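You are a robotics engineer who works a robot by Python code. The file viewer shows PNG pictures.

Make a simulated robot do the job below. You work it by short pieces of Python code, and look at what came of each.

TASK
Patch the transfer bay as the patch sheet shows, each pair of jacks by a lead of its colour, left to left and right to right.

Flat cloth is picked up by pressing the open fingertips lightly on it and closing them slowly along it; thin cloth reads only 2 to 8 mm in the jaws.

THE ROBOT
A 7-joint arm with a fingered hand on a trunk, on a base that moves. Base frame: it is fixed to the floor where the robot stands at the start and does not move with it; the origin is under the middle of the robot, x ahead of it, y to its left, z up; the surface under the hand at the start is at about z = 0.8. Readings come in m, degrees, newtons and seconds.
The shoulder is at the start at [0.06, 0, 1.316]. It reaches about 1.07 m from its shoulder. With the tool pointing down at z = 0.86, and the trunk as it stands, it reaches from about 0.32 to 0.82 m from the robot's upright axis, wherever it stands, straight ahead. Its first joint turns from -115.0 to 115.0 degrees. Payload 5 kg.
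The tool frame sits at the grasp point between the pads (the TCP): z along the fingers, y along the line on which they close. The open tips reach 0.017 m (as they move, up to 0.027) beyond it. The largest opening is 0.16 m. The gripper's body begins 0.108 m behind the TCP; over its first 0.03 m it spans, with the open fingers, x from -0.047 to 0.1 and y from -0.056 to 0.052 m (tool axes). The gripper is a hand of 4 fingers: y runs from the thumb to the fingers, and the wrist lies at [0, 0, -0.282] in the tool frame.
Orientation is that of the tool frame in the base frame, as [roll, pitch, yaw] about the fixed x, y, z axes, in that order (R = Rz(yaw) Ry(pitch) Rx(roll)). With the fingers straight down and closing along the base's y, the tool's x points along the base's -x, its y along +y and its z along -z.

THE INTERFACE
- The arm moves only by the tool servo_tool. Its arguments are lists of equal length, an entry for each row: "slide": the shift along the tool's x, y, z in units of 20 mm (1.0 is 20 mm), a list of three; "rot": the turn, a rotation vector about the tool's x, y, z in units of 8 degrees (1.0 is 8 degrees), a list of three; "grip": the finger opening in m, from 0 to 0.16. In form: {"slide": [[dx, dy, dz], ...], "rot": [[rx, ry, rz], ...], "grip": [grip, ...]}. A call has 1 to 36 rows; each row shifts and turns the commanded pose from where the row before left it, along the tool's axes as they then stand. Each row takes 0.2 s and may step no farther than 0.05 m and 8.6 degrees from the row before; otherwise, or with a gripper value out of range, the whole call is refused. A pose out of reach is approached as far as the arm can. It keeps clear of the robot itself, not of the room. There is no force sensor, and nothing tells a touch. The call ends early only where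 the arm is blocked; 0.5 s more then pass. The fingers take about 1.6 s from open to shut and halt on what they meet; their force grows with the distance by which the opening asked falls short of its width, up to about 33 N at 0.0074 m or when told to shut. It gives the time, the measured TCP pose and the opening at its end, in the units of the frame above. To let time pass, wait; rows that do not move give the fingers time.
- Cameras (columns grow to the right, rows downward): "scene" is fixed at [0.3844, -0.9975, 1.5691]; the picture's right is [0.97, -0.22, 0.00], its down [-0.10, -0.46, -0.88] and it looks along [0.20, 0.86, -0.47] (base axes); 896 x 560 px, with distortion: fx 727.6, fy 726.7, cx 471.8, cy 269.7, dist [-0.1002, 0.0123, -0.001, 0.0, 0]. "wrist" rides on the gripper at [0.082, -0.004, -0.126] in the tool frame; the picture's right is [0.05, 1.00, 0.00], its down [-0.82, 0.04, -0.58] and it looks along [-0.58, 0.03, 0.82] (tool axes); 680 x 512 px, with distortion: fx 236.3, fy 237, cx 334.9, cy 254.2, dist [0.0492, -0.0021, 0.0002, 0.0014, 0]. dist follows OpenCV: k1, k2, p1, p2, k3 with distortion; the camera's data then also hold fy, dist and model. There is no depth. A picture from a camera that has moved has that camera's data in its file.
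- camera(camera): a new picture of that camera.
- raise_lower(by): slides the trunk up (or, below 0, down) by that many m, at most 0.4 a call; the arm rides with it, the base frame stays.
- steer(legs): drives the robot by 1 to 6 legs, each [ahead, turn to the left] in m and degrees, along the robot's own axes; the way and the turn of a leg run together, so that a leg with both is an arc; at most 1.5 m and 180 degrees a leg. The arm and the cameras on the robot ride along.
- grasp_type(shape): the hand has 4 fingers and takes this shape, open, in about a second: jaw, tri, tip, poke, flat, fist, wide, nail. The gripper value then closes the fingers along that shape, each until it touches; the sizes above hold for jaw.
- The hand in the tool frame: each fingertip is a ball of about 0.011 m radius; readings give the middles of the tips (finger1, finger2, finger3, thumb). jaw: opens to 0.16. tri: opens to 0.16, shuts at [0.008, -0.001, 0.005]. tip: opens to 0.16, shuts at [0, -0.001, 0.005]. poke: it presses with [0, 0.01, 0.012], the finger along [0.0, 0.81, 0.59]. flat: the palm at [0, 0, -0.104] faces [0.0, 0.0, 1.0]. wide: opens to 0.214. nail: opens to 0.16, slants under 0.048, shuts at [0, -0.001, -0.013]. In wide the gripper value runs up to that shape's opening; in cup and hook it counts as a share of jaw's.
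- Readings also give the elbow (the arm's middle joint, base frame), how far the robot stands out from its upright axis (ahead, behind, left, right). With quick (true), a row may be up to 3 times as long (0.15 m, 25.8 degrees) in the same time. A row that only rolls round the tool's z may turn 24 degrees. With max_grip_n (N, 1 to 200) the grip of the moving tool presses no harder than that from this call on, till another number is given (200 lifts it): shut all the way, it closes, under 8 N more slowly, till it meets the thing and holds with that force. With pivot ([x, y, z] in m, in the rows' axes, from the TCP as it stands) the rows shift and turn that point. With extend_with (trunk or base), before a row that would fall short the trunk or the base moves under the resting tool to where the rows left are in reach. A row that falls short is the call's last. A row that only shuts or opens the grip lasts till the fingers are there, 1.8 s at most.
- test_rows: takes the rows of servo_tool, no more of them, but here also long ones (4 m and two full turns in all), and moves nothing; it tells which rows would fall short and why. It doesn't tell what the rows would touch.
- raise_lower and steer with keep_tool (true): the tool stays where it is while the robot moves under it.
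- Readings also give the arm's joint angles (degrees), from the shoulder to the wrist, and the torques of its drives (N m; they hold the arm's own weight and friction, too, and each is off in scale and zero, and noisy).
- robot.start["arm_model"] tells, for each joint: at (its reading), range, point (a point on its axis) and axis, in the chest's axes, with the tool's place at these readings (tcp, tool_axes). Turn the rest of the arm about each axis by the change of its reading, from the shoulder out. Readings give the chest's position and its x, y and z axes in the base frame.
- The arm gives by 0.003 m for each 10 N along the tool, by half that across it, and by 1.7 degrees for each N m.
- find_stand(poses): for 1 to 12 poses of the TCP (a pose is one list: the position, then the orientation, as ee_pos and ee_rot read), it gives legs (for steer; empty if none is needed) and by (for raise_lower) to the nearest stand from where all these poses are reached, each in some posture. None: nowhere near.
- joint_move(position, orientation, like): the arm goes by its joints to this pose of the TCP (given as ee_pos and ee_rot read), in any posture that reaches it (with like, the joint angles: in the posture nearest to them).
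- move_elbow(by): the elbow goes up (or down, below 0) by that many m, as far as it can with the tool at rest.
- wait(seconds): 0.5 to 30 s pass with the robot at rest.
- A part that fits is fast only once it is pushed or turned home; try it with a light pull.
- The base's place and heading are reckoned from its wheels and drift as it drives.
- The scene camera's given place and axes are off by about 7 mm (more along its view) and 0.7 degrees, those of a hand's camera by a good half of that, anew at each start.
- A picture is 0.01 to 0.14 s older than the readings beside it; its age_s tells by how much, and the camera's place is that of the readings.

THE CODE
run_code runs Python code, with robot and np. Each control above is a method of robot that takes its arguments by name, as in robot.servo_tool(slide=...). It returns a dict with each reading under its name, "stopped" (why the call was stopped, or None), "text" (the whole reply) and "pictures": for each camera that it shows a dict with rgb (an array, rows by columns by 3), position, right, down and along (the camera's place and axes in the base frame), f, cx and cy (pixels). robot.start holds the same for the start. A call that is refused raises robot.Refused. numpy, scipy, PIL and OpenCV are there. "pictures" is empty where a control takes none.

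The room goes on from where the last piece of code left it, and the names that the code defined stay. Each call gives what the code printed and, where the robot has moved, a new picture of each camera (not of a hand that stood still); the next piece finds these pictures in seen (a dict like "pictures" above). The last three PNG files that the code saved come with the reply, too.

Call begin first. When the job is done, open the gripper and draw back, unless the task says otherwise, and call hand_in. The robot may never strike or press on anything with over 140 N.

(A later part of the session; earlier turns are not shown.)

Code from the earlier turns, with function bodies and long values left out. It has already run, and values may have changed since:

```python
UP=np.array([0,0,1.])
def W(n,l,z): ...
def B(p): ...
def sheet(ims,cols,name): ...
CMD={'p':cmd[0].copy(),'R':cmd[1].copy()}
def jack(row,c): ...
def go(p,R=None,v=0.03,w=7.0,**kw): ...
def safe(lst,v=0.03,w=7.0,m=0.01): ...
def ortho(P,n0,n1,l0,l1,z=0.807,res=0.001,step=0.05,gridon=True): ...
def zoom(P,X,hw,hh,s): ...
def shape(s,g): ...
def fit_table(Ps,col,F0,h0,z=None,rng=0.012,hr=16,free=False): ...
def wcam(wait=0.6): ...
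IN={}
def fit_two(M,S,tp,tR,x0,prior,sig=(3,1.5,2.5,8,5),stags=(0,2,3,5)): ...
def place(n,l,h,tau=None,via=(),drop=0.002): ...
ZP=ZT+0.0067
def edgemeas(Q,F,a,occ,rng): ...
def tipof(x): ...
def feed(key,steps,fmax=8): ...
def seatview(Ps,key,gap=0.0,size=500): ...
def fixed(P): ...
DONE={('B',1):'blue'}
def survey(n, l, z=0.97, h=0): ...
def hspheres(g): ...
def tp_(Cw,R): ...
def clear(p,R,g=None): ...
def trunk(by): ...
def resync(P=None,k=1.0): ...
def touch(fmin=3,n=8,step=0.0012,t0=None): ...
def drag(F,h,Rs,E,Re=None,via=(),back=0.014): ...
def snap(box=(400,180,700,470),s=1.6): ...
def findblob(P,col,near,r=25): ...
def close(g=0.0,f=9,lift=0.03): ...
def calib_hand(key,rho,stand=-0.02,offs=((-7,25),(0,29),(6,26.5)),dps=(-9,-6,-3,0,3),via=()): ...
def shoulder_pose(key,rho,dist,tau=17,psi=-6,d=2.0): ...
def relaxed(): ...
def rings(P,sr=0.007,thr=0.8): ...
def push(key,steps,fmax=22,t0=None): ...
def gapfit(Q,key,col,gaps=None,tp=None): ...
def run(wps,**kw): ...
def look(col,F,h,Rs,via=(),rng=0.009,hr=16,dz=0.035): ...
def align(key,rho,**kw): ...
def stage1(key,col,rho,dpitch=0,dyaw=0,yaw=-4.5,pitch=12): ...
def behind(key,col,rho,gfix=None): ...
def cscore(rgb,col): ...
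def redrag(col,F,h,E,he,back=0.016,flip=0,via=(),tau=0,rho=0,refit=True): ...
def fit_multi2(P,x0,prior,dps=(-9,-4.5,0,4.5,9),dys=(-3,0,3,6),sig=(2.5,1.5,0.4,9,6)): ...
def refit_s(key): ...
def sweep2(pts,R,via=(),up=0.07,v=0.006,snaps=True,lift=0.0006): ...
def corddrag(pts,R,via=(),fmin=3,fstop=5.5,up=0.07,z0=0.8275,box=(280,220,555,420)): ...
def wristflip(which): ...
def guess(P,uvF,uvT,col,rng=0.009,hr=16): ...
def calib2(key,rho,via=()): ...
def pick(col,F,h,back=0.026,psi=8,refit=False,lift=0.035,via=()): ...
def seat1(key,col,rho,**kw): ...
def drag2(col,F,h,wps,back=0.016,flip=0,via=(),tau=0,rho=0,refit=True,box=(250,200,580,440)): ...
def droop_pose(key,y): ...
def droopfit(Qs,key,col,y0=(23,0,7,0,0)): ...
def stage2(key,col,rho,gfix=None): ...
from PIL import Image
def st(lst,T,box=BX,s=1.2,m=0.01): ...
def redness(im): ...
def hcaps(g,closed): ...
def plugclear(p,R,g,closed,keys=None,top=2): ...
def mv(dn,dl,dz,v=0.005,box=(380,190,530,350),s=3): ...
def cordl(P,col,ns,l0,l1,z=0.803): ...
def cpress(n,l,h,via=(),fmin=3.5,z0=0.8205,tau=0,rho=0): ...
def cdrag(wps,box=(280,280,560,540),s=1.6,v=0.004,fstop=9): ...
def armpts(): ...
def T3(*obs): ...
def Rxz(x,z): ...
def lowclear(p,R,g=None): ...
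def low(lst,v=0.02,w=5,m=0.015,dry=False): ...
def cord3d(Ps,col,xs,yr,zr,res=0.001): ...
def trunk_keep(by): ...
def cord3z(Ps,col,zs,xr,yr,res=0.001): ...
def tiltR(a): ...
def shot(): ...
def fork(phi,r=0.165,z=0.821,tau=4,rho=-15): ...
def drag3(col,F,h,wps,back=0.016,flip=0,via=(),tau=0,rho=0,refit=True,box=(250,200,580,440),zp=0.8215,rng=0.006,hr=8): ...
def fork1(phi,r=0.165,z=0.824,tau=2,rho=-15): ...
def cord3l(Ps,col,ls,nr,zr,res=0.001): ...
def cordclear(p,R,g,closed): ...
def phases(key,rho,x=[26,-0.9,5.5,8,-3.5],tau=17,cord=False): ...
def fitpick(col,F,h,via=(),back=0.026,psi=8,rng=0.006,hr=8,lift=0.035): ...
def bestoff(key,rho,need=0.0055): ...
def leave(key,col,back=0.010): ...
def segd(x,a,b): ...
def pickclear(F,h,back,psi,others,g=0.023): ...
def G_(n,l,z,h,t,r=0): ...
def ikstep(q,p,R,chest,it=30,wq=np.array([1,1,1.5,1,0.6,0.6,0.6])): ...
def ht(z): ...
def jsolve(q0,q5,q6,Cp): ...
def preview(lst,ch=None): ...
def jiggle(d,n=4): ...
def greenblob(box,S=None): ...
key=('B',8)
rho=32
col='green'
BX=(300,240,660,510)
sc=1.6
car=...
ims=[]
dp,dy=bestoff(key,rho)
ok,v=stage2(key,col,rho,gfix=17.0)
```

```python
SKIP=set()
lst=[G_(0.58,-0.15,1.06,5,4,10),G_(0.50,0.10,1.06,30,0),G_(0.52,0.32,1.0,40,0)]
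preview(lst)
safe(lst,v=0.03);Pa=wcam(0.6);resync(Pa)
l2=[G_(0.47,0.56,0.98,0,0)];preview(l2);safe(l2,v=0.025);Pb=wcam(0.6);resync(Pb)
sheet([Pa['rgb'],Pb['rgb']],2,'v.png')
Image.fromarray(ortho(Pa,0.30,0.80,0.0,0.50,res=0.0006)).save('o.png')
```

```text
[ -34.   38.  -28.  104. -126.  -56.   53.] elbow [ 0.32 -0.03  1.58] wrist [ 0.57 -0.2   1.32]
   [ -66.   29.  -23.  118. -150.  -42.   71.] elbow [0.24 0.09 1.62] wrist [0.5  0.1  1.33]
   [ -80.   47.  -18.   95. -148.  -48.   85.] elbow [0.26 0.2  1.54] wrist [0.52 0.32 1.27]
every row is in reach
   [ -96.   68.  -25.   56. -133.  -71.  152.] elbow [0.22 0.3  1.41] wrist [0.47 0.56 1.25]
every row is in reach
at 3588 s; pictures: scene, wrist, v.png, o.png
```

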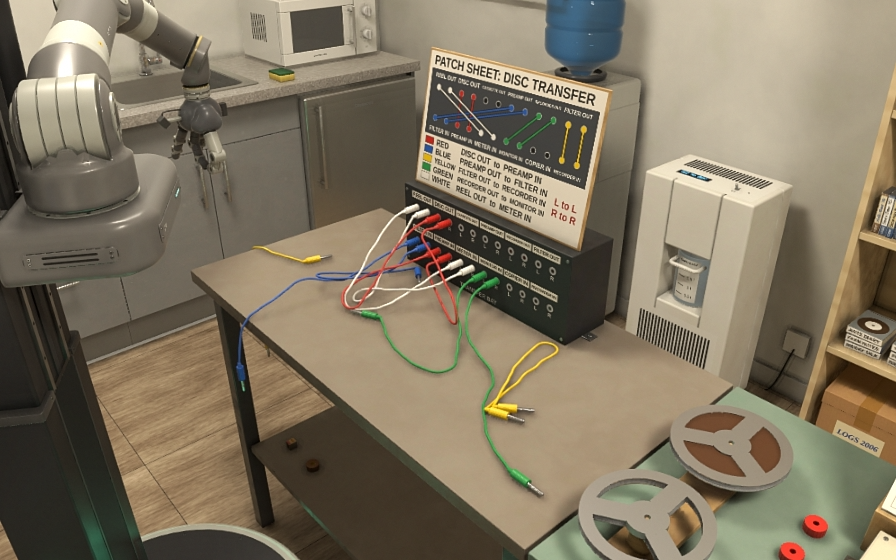

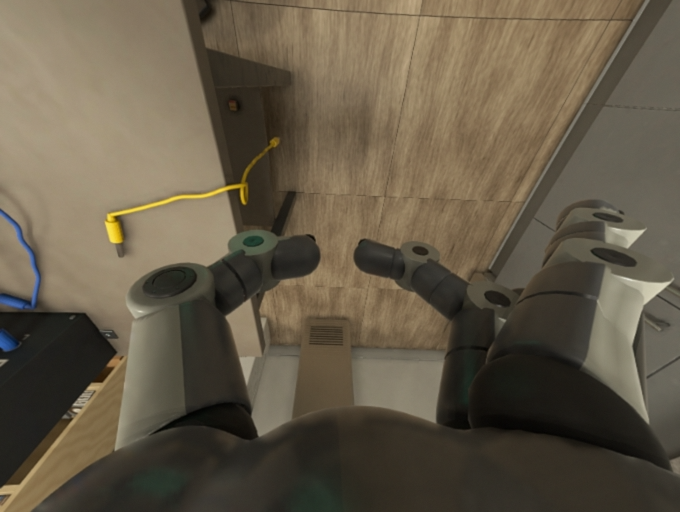

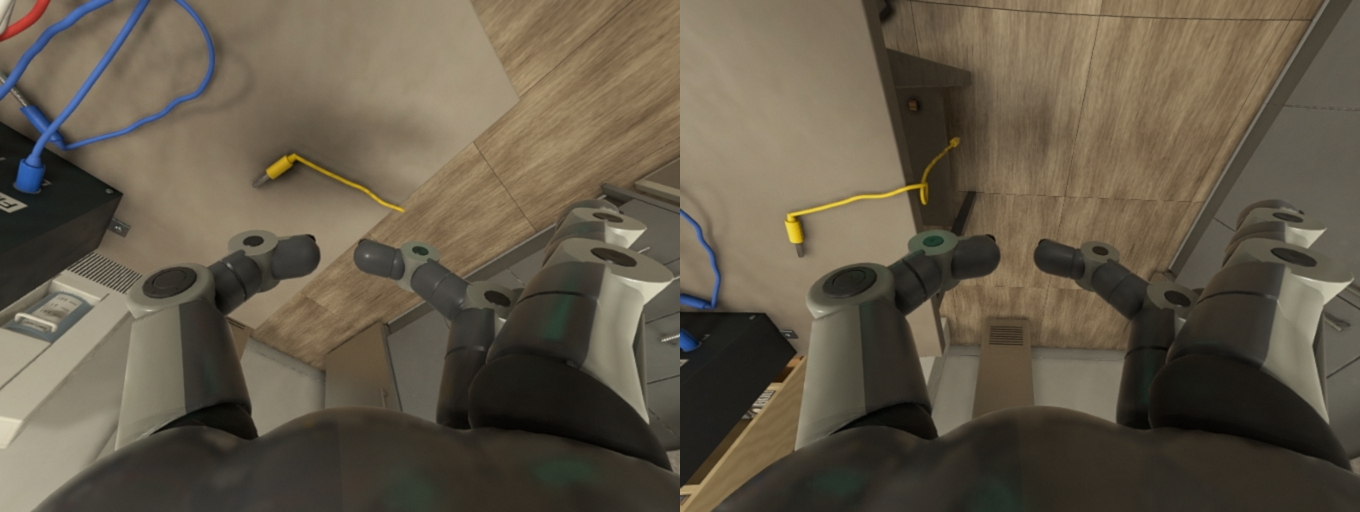

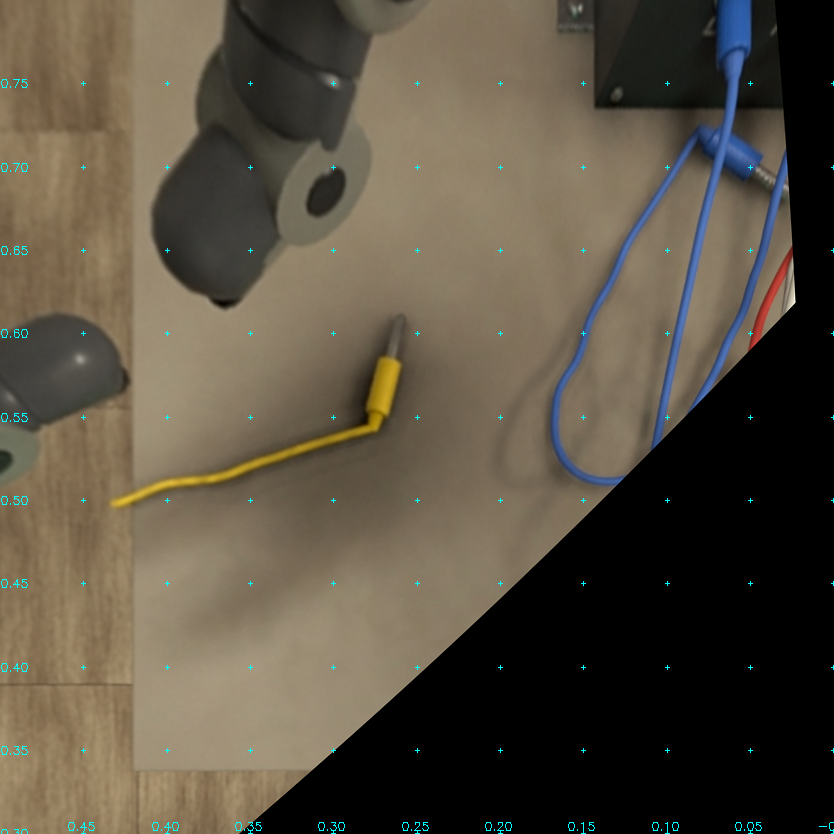

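```python
lst=[G_(0.50,0.32,1.06,20,0),G_(0.47,0.0,1.08,0,0),G_(0.50,-0.36,1.0,-40,0),G_(0.52,-0.39,0.93,-55,0)]
preview(lst)
safe(lst,v=0.035);Pa=wcam(0.6);resync(Pa)
Image.fromarray(ortho(Pa,0.36,0.80,-0.62,-0.15,res=0.0005)).save('o.png')
```

```text
   [ -93.   43.  -33.   98. -135.  -56.  101.] elbow [0.2  0.21 1.57] wrist [0.5  0.32 1.33]
   [ -72.   26.  -43.  127. -140.  -44.   80.] elbow [0.21 0.08 1.64] wrist [0.47 0.   1.35]
   [ -27.   53.  -46.  101. -115.  -56.   73.] elbow [ 0.38 -0.07  1.51] wrist [ 0.5  -0.36  1.27]
   [ -23.   64.  -44.   92. -108.  -56.   85.] elbow [ 0.41 -0.1   1.44] wrist [ 0.52 -0.39  1.2 ]
every row is in reach
at 3595 s; pictures: scene, wrist, o.png
```

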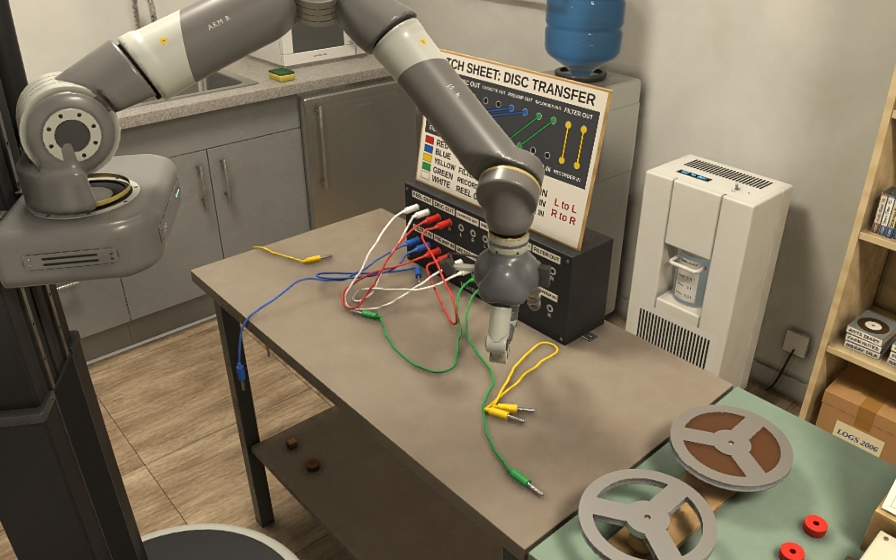

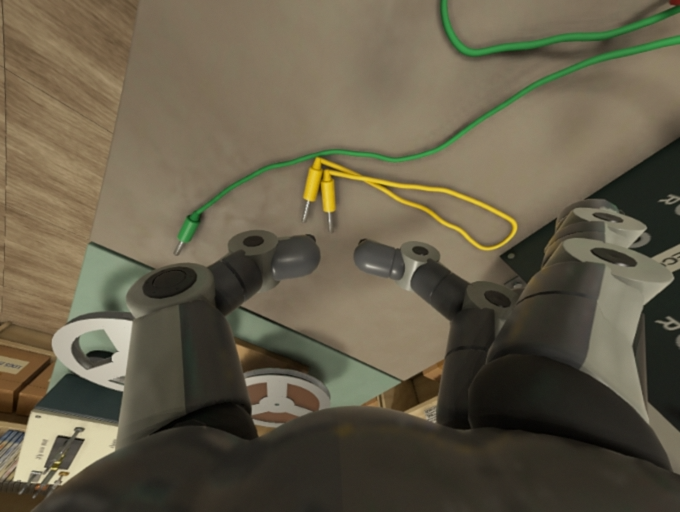

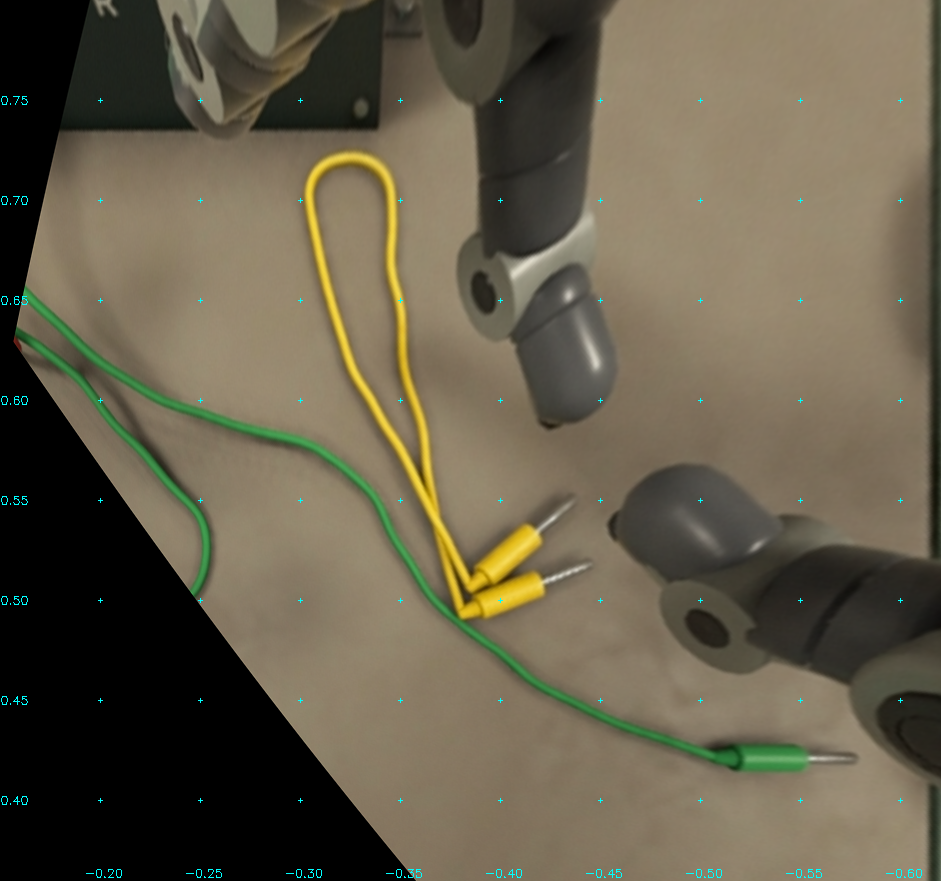

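```python
FA,hA,c,a=fit_table([Pa],'yellow',W(0.533,-0.418,ZP),-50,rng=0.003,hr=8);print(B(FA),hA,c)
FB,hB,c,a=fit_table([Pa],'yellow',W(0.509,-0.421,ZP),-72,rng=0.003,hr=8);print(B(FB),hB,c)
Image.fromarray(zoom(Pa,W(0.54,-0.37,0.805),70,50,6)[0]).save('z.png')
safe([G_(0.52,-0.40,0.95,-50,0)]);shape('tip',0.004)
FA,hA=drag3('yellow',FA,hA,[(0.548,-0.432,-46),(0.572,-0.452,-40),(0.595,-0.468,-33)],back=0.013,box=(420,300,640,460),rng=0.003)
```

```text
[ 0.526  -0.4062  0.8072] -35.053695088082875 -1.571979950039323
[ 0.5079 -0.4172  0.8072] -70.64019044097519 -1.5805873410890097
look [ 0.5259 -0.4055  0.8072] -38.3 -1.44
press [-1.7  1.9 11.2] 0.8311 0.005
after [ 0.5904 -0.4664  0.8072] -29.6 -1.58
at 3621 s; pictures: scene, wrist, z.png, o.png, v.png
```

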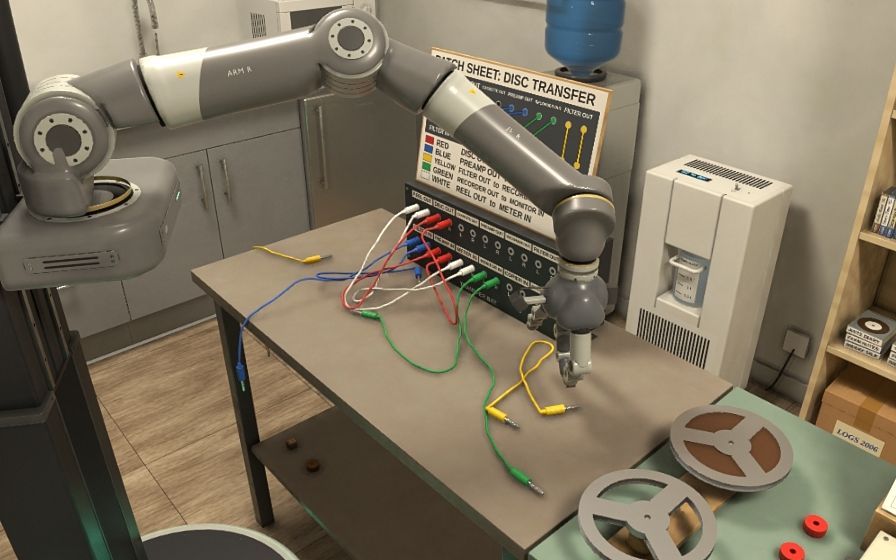

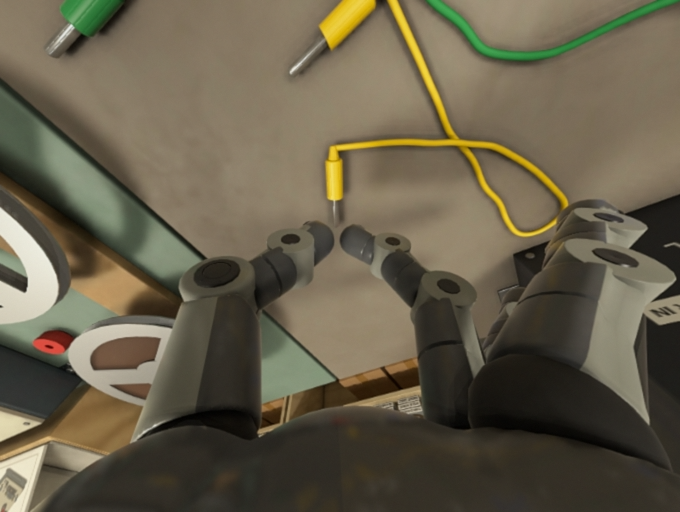

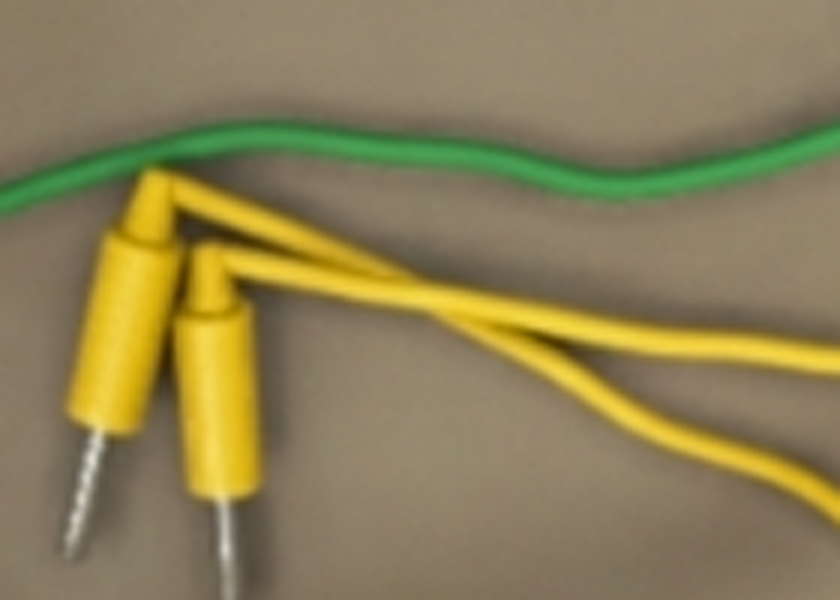

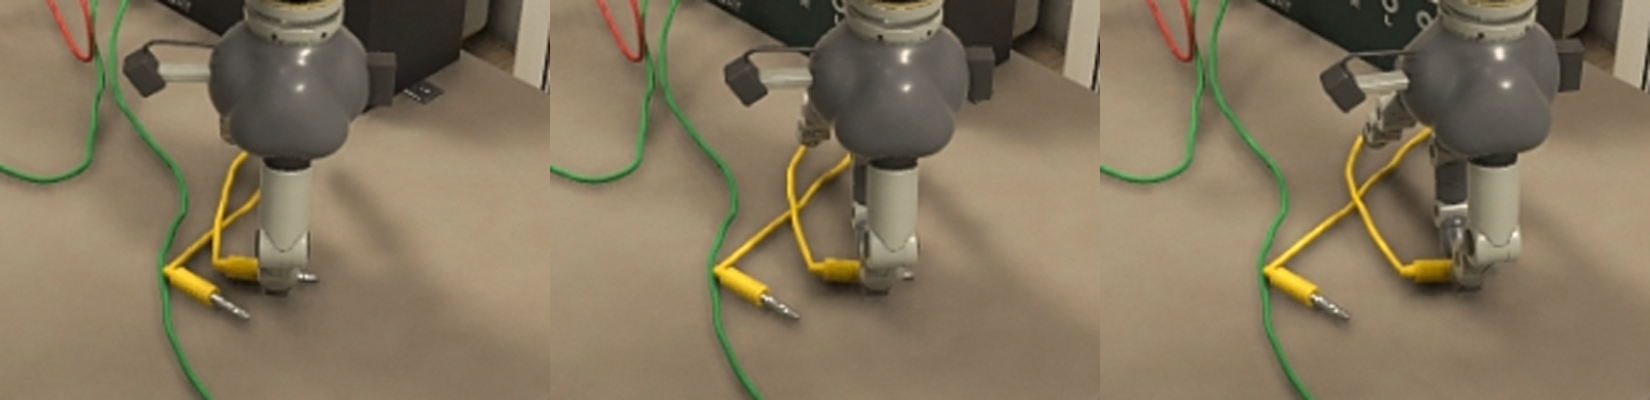

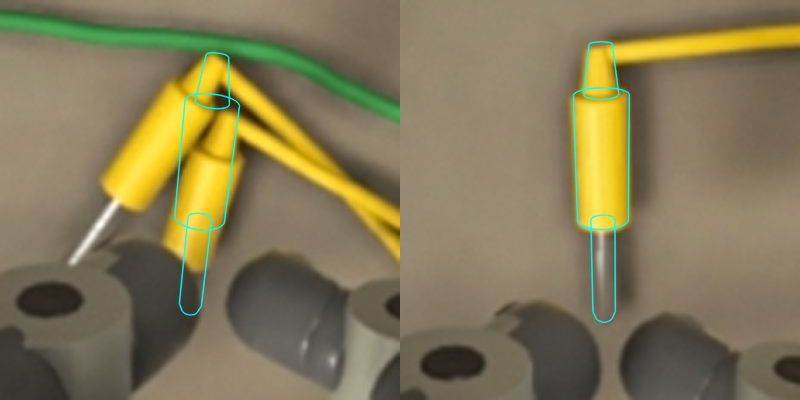

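```python
print(pickclear(FA,hA,0.026,8,{'b':(FB,hB)}))
go(CMD['p']+UP*0.04)
v=fitpick('yellow',FA,hA,back=0.026,psi=8); sheet(v,3,'v.png')
key=('B',11);col='yellow';rho=32;SKIP={key};print(B(jack(*key)) if True else 0)
```

```text
([(35.9, 'th/b'), (46.4, 'th2/b'), (46.5, 'fi/b')], [(-0.017479462700609072, 'th/table'), (-0.016963961548523976, 'fi/table'), (-0.0032249380359256063, 'thk/table'), (-0.002602275599770887, 'fik/table'), (0.0007037919113912494, 's1/table'), (0.0111175414778103, 's3/table'), (0.027488199659328028, 'thk2/table'), (0.03627316893886867, 'fik2/table'), (0.04752213081352519, 's1k/table'), (0.05793588037994424, 's3k/table'), (0.08543277914969727, 'body/table'), (0.0869984332813769, 's3/bay'), (0.08752264157480838, 'cam/table'), (0.09149045637735354, 'body2/table'), (0.11087473507316747, 'box/table'), (0.11737626482154374, 's3k/bay'), (0.14172048140184246, 's1/bay'), (0.14955543560379003, 'fik2/bay'), (0.15555269335242453, 'fik/bay'), (0.16381975104292895, 'body/bay'), (0.16601182419177313, 's1k/bay'), (0.1711811828466829, 'fi/bay'), (0.17501471705345212, 's3k/sheet'), (0.18482098500856908, 'body/sheet'), (0.18489392341760316, 'box/bay'), (0.19197034045853256, 'wr/bay'), (0.1926560128895877, 's3/sheet'), (0.19314471180752546, 'wr/sheet'), (0.19409198223705876, 'body2/bay'), (0.20770757889883387, 'box/sheet'), (0.2082842301022244, 'th/bay'), (0.21206324728598458, 'fik2/sheet'), (0.21351264887244933, 'body2/sheet'), (0.2168139776046223, 'wr/table'), (0.21798763153196443, 'thk/bay'), (0.22200060460488988, 's1k/sheet'), (0.2355681674006127, 's1/sheet'), (0.23801727498774414, 'thk2/bay'), (0.24214160603501178, 'fik/sheet'), (0.2576735430317728, 'cam/bay'), (0.26547079313160127, 'fi/sheet'), (0.28332580175217836, 'thk2/sheet'), (0.28496806700774063, 'cam/sheet'),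 (0.2854033598231778, 'thk/sheet'), (0.29038031411261306, 'th/sheet')])
fit [ 0.5907 -0.4669  0.8072] -30.4 -1.34
fit [ 0.5907 -0.4669  0.8072] -30.4 0 shift [0. 0. 0.] off [-0.56   -0.7521 -0.3555] [-6.9, 72.3, -28.5, 78.0, -111.2, -42.0, 44.1]
  z 0.816 cmd 0.8145 f [ 0.3 -0.3 -0.1]
  z 0.8148 cmd 0.8133 f [-0.2 -0.1  0.2]
  z 0.8147 cmd 0.8121 f [ 0.  -0.   0.4]
  z 0.8124 cmd 0.8109 f [-0.9 -0.2  1. ]
  z 0.8132 cmd 0.8097 f [-0.2 -0.3  2.2]
  z 0.8109 cmd 0.8085 f [-0.6 -0.2  4.8]
pinch-aim [-0.6  1.3 -2.6]
  cands [(56.7, 28.0, 10.0), (56.6, 28.0, 10.1), (56.6, 28.0, 10.1)]
width 0.0089 0.0068 x [27.96 -0.95  6.06 10.04 -3.85] {0: (6.0, -0.11), 1: (3.0, -0.44), 2: (19.9, 0.17), 3: (11.0, -0.12), 4: (2.0, -0.21), 5: (9.0, 0.08)}
[ 0.7389 -0.2602  0.8653]
at 3647 s; pictures: scene, wrist, v.png
```

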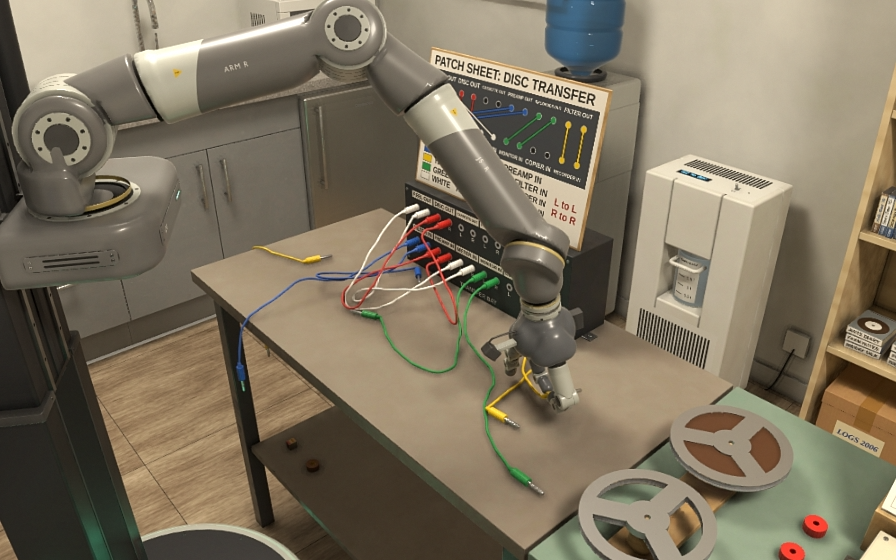

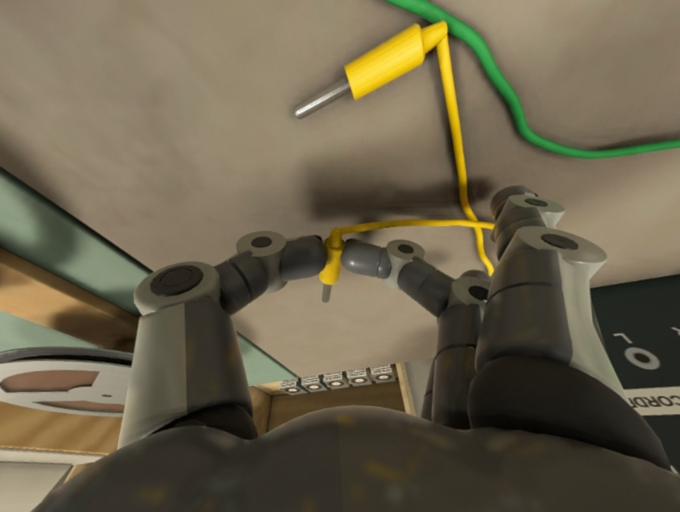

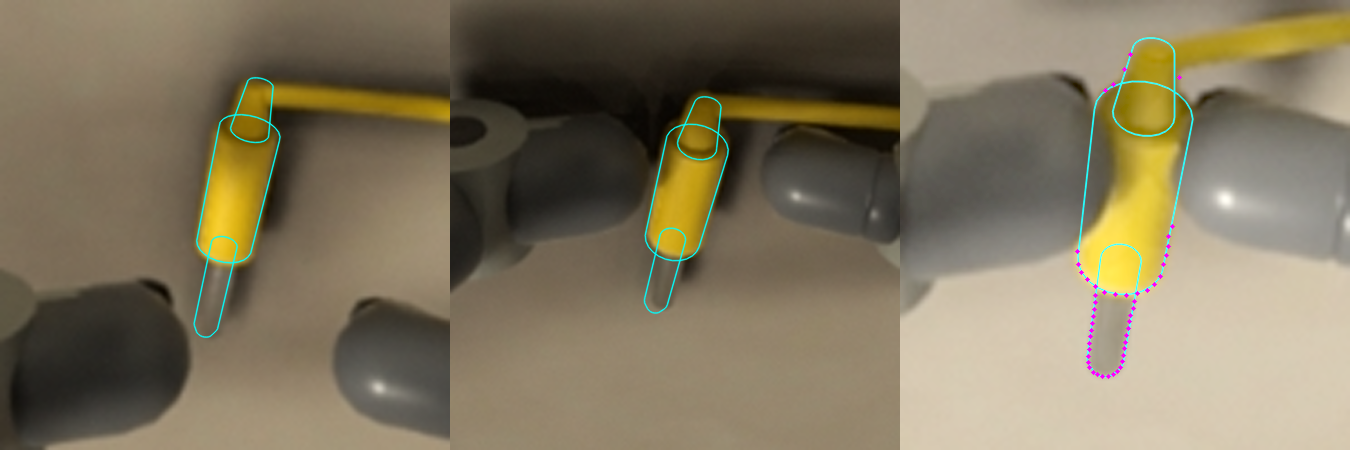

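```python
BX=(360,250,640,480);sc=2
car=[G_(0.53,-0.41,0.895,-15,10,3),G_(0.48,-0.31,0.94,0,14,8),G_(0.46,-0.19,0.95,15,14,10)]
preview(car+[G_(0.56,-0.24,0.94,8,8,24),G_(0.648,-0.27,0.905,5,8,31)])
ims=[];st(car[:1],2.2,BX,sc);st(car[1:2],2.2,BX,sc);st(car[2:],2.2,BX,sc);sheet(ims,3,'v.png')
```

```text
[  -8.   60.  -27.   94. -110.  -40.   29.] elbow [ 0.38 -0.17  1.46] wrist [ 0.48 -0.41  1.16]
   [-10.  48. -25. 114. -99. -41.   2.] elbow [ 0.34 -0.15  1.53] wrist [ 0.41 -0.35  1.2 ]
   [-18.  42. -22. 125. -98. -38. -10.] elbow [ 0.33 -0.1   1.56] wrist [ 0.41 -0.25  1.21]
   [ -13.   57.  -23.   93. -108.  -67.   31.] elbow [ 0.38 -0.14  1.48] wrist [ 0.54 -0.35  1.18]
   [  -7.   73.  -21.   64. -102.  -83.   49.] elbow [ 0.4  -0.19  1.37] wrist [ 0.62 -0.41  1.13]
every row is in reach
w 0.0068 [ 0.53  -0.41   0.895]
w 0.0067 [ 0.48 -0.31  0.94]
w 0.0067 [ 0.46 -0.19  0.95]
at 3655 s; pictures: scene, wrist, v.png
```

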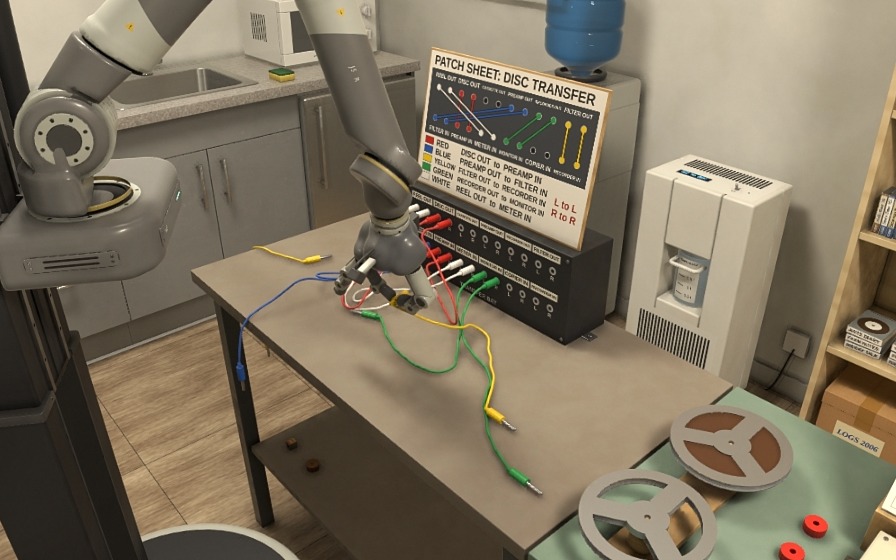

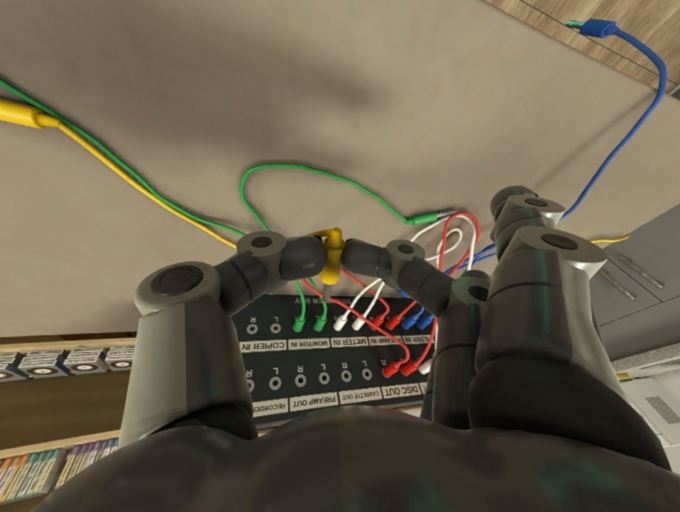

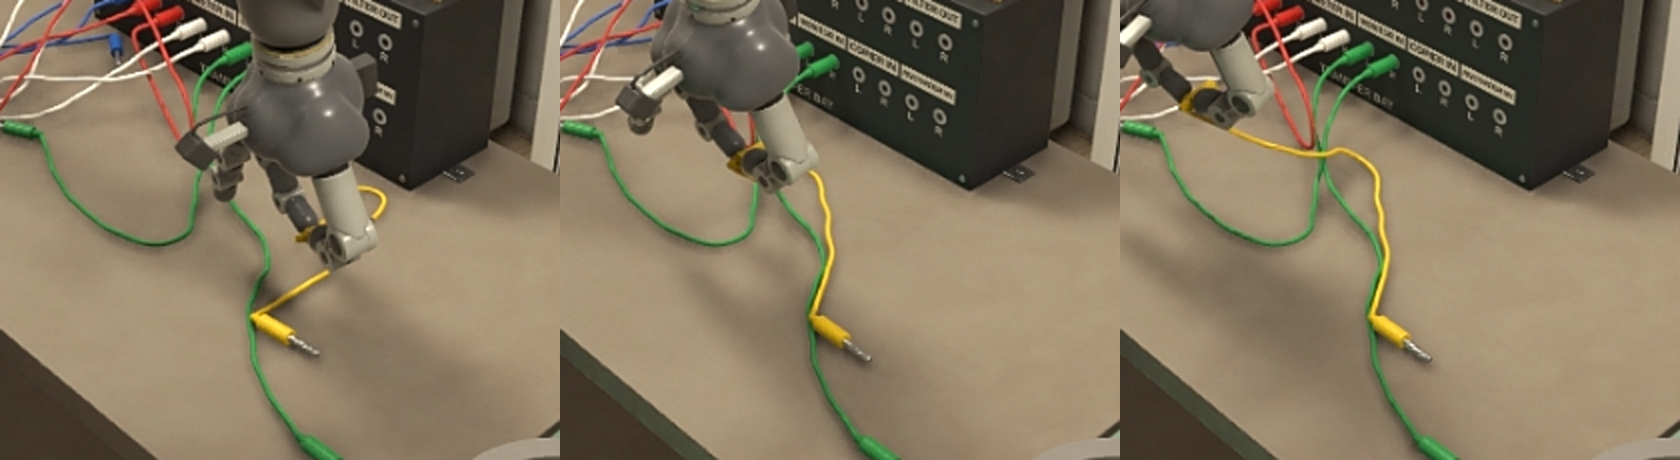

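```python
car=[G_(0.43,-0.08,0.97,35,18,8),G_(0.41,0.02,0.97,55,18,6)]
car2=[G_(0.47,-0.08,0.95,45,12,10),G_(0.56,-0.20,0.94,20,8,24),G_(0.648,-0.27,0.905,5,8,31)]
preview(car+car2)
BX=(320,230,620,480);sc=1.9
ims=[];st(car[:1],2.2,BX,sc);st(car[1:],2.2,BX,sc);st(car2[:1],2.2,BX,sc);sheet(ims,3,'v.png')
```

```text
[-16.  33.  -8. 137. -97. -28. -30.] elbow [ 0.29 -0.09  1.6 ] wrist [ 0.38 -0.16  1.22]
   [-27.  32.  -3. 140. -96. -24. -40.] elbow [ 0.29 -0.04  1.61] wrist [ 0.38 -0.06  1.22]
   [ -22.   40.  -10.  124. -122.  -34.   -7.] elbow [ 0.33 -0.07  1.57] wrist [ 0.46 -0.15  1.21]
   [ -11.   55.  -14.   93. -121.  -64.   29.] elbow [ 0.37 -0.15  1.49] wrist [ 0.56 -0.31  1.18]
   [  -3.   72.  -13.   64. -111.  -80.   51.] elbow [ 0.39 -0.21  1.38] wrist [ 0.62 -0.41  1.13]
every row is in reach
w 0.0061 [ 0.43 -0.08  0.97]
w 0.006 [0.41 0.02 0.97]
w 0.0053 [ 0.47 -0.08  0.95]
at 3663 s; pictures: scene, wrist, v.png
```

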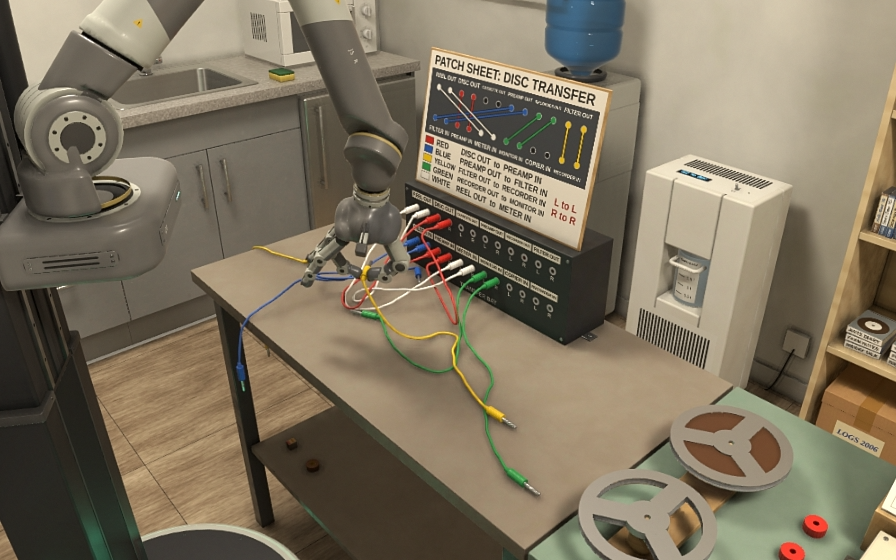

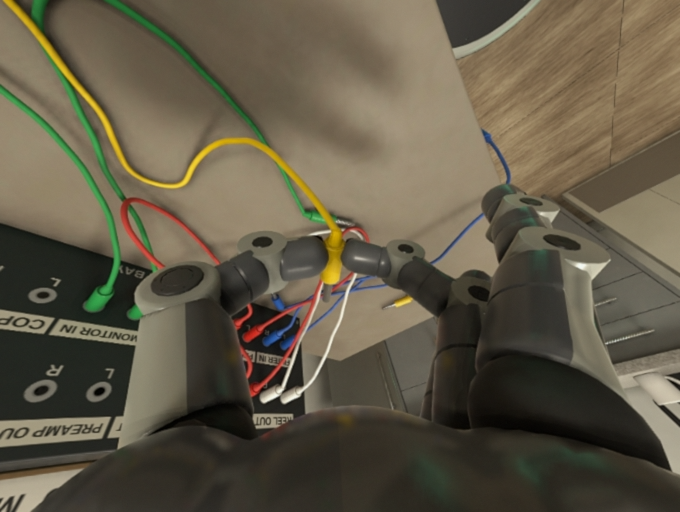

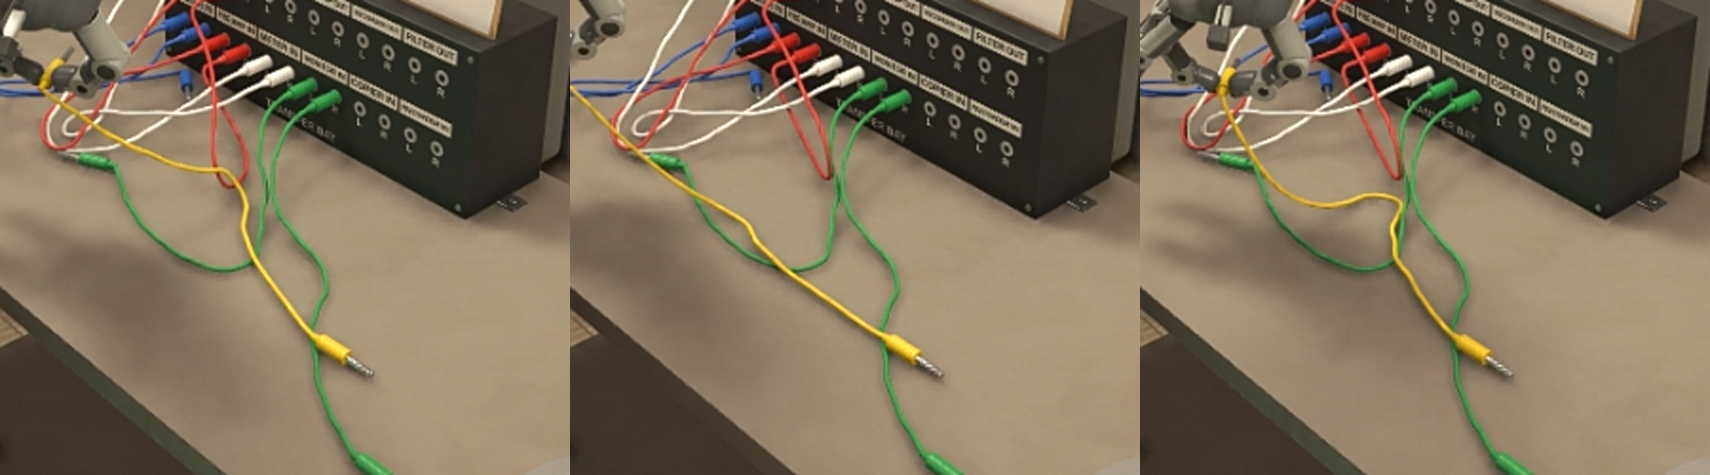

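```python
BX=(360,250,640,480);sc=2
ims=[];st(car2[1:2],2.6,BX,sc,m=0.004);st(car2[2:],2.6,BX,sc,m=0.004);sheet(ims,2,'o.png')
v=calib2(key,rho); sheet(v,4,'v.png'); print(IN['x'].round(2), IN['agree'])
```

```text
w 0.0053 [ 0.56 -0.2   0.94]
w 0.007 [ 0.648 -0.27   0.905]
  cands [(54.9, 26.4, 9.9, -3.1), (54.9, 26.5, 9.9, -3.1), (54.8, 26.5, 10.0, -3.1), (54.8, 26.5, 9.9, -3.1), (54.7, 26.5, 10.0, -3.1), (54.7, 26.5, 9.9, -3.1)]
x [26.44 -0.85  5.86  9.91 -3.07] {0: (7.0, -0.15), 1: (4.0, -0.38), 2: (19.9, -0.05), 3: (11.0, -0.29), 4: (3.0, -0.39), 5: (9.0, 0.21)}
  cands [(59.8, 26.2, 10.0, -3.4), (59.8, 26.2, 10.0, -3.4), (59.7, 26.2, 10.0, -3.4), (59.7, 26.2, 10.0, -3.4), (59.6, 26.3, 10.1, -3.4), (59.6, 26.2, 10.0, -3.4)]
x [26.2  -0.98  5.84 10.05 -3.39] {0: (7.0, -0.18), 1: (4.0, -0.39), 2: (20.0, -0.07), 3: (11.0, -0.26), 4: (4.0, -0.54), 5: (9.0, 0.12)}
tip diff 0.5 w 0.0061
[26.32 -0.91  5.85  9.98 -3.23] True
at 3677 s; pictures: scene, wrist, o.png, v.png
```

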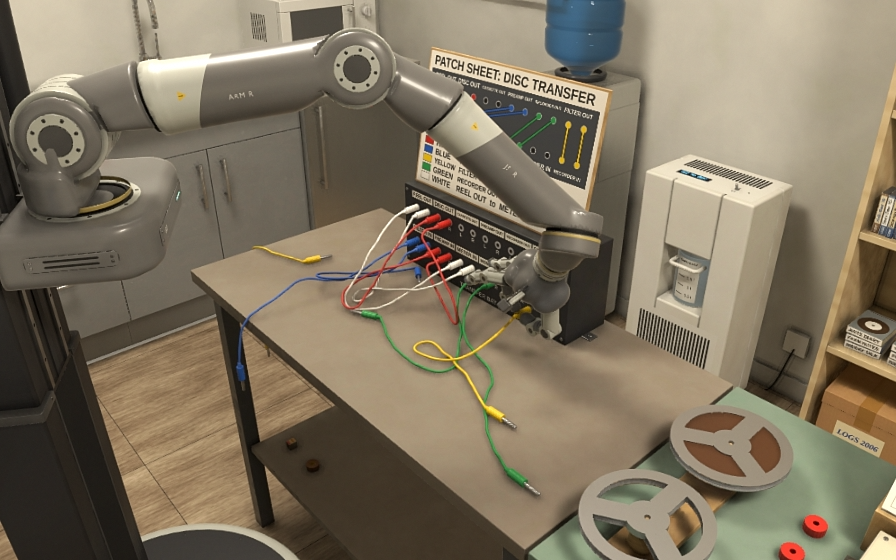

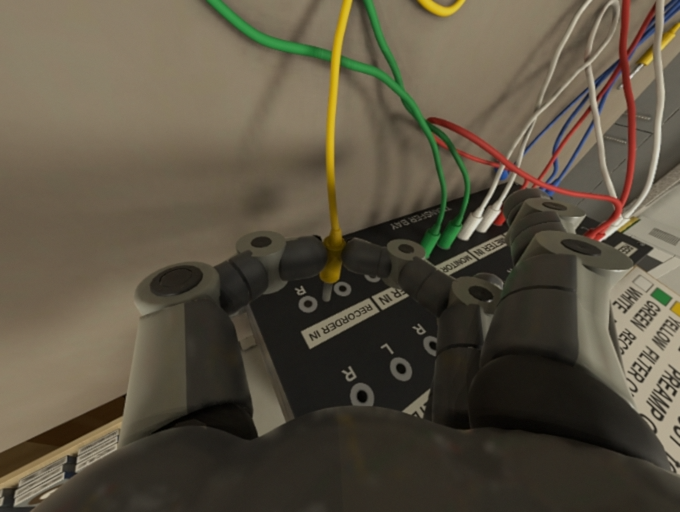

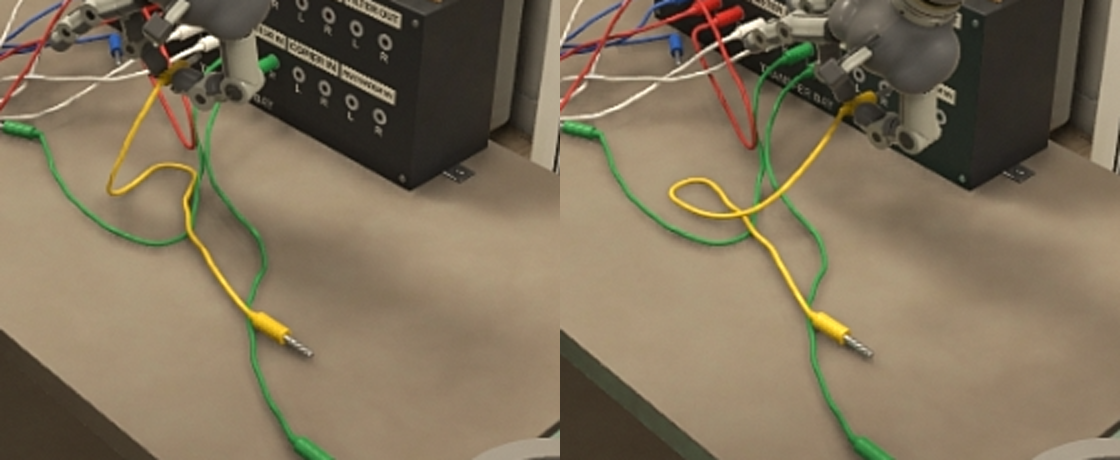

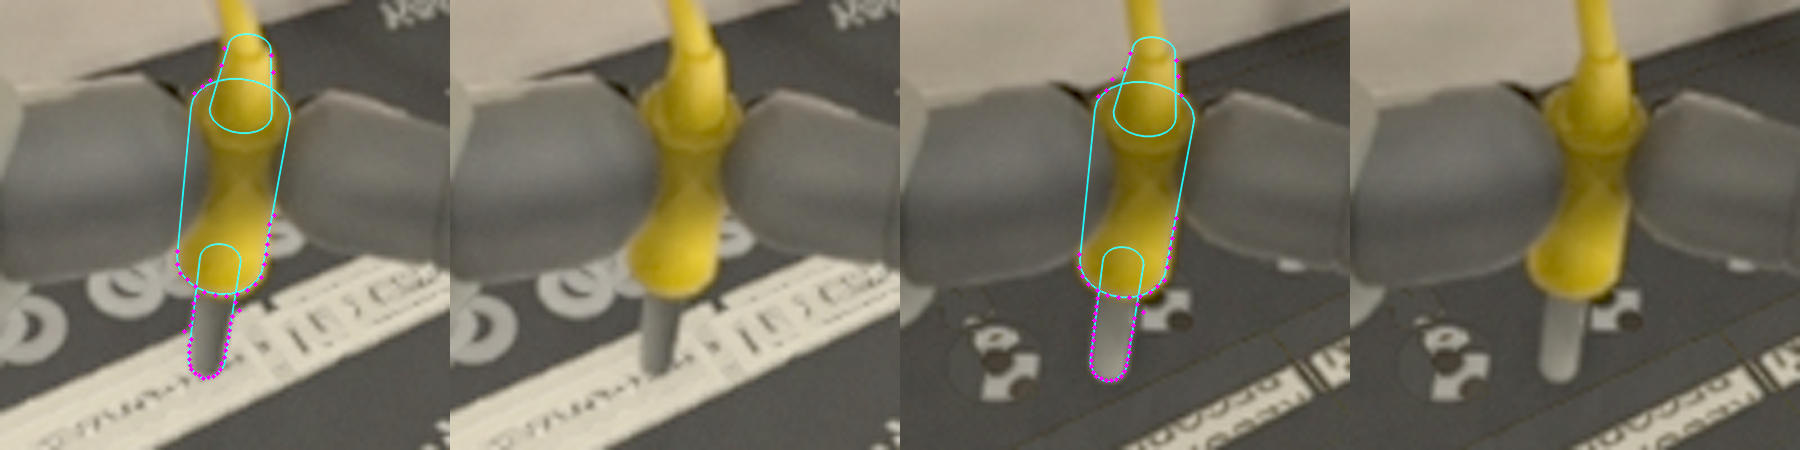

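```python
dp,dy=bestoff(key,rho)
ok,v=seat1(key,col,rho,dpitch=dp,dyaw=dy,yaw=-4.5,pitch=8); print(ok); sheet(v,4,'v.png')
```

```text
offsets (np.float64(0.0), np.float64(0.0), 12.4)
  rings B10 B12  corr [-0.56  0.52 -0.34] rms 0.04
  x [26.32 -0.91  5.85  9.98 -3.23] tip-hole [-12.04   0.11  -1.83] axis deg [-0.2 -0.2] 
  rings B10 B12  corr [-0.67 -0.05 -0.9 ] rms 0.04
  x [26.32 -0.91  5.85  9.98 -3.23] tip-hole [-3.28 -0.22 -0.72] axis deg [0.2 0.2] 
  rings B10 B12  corr [-0.57  0.82 -0.28] rms 0.01
  x [26.32 -0.91  5.85  9.98 -3.23] tip-hole [-2.41  0.64  0.65] axis deg [0.2 0.1] 
  rings B10 B12  corr [-0.5   0.65 -0.3 ] rms 0.01
  x [26.32 -0.91  5.85  9.98 -3.23] tip-hole [-3.46 -0.12 -0.35] axis deg [-0.4 -0.2] 
  rings T11 B12  corr [-0.88  0.59 -0.82] rms 0.03
  x [26.32 -0.91  5.85  9.98 -3.23] tip-hole [ 1.07 -0.15 -0.67] axis deg [-0.4 -0.2] 
force [-0.2 -0.  -0.3] 0.0063 clear [(16.6, 's3/bay'), (24.7, 's3k/bay')]
  rings T11 B12  corr [-1.47  0.39 -0.26] rms 0.02
  x [26.32 -0.91  5.85  9.98 -3.23] tip-hole [ 4.13 -0.6  -1.03] axis deg [-0.3 -0.1] 
force [-0.3 -0.  -0.3] 0.0063 clear [(13.6, 's3/bay'), (21.7, 's3k/bay')]
  rings T11 B12  corr [-0.93  0.49 -1.08] rms 0.02
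  x [26.32 -0.91  5.85  9.98 -4.5 ] tip-hole [7.84 0.12 0.76] axis deg [-0.1  0.3] 
  rings T11 B12  corr [-0.65  0.76 -0.14] rms 0.01
  x [26.32 -0.91  5.85  9.98 -4.5 ] tip-hole [10.16  0.66  1.27] axis deg [-0.1  0.3] 
force [-0.8  0.  -0.3] 0.0066 clear [(10.6, 's3/bay'), (16.7, 'box/bay')]
  rings T11 B12  corr [-0.35  0.52 -0.6 ] rms 0.01
  x [26.32 -0.91  5.85  9.98 -4.5 ] tip-hole [11.85 -0.19  1.12] axis deg [-0.1  0.3] 
force [-2.9  0.  -0.2] 0.0059 clear [(8.8, 's3/bay'), (15.0, 'box/bay')]
  rings T11 B12  corr [-0.69  0.73  0.65] rms 0.01
  x [26.32 -0.91  5.85  9.98 -4.5 ] tip-hole [12.73  0.11  0.77] axis deg [-0.1  0.2] 
force [-3.7 -0.1 -0.4] 0.0055 clear [(7.9, 's3/bay'), (14.0, 'box/bay')]
  rings T11 B12  corr [-0.69  0.73  0.65] rms 0.01
gap 19.5
refit [24.9 -1.3  5.  11.3 -4.4] 17.9 depth 11.3
  rings T11 B12  corr [-0.84  0.34 -0.12] rms 0.02
gapfit 20.5
True
at 3704 s; pictures: scene, wrist, v.png
```

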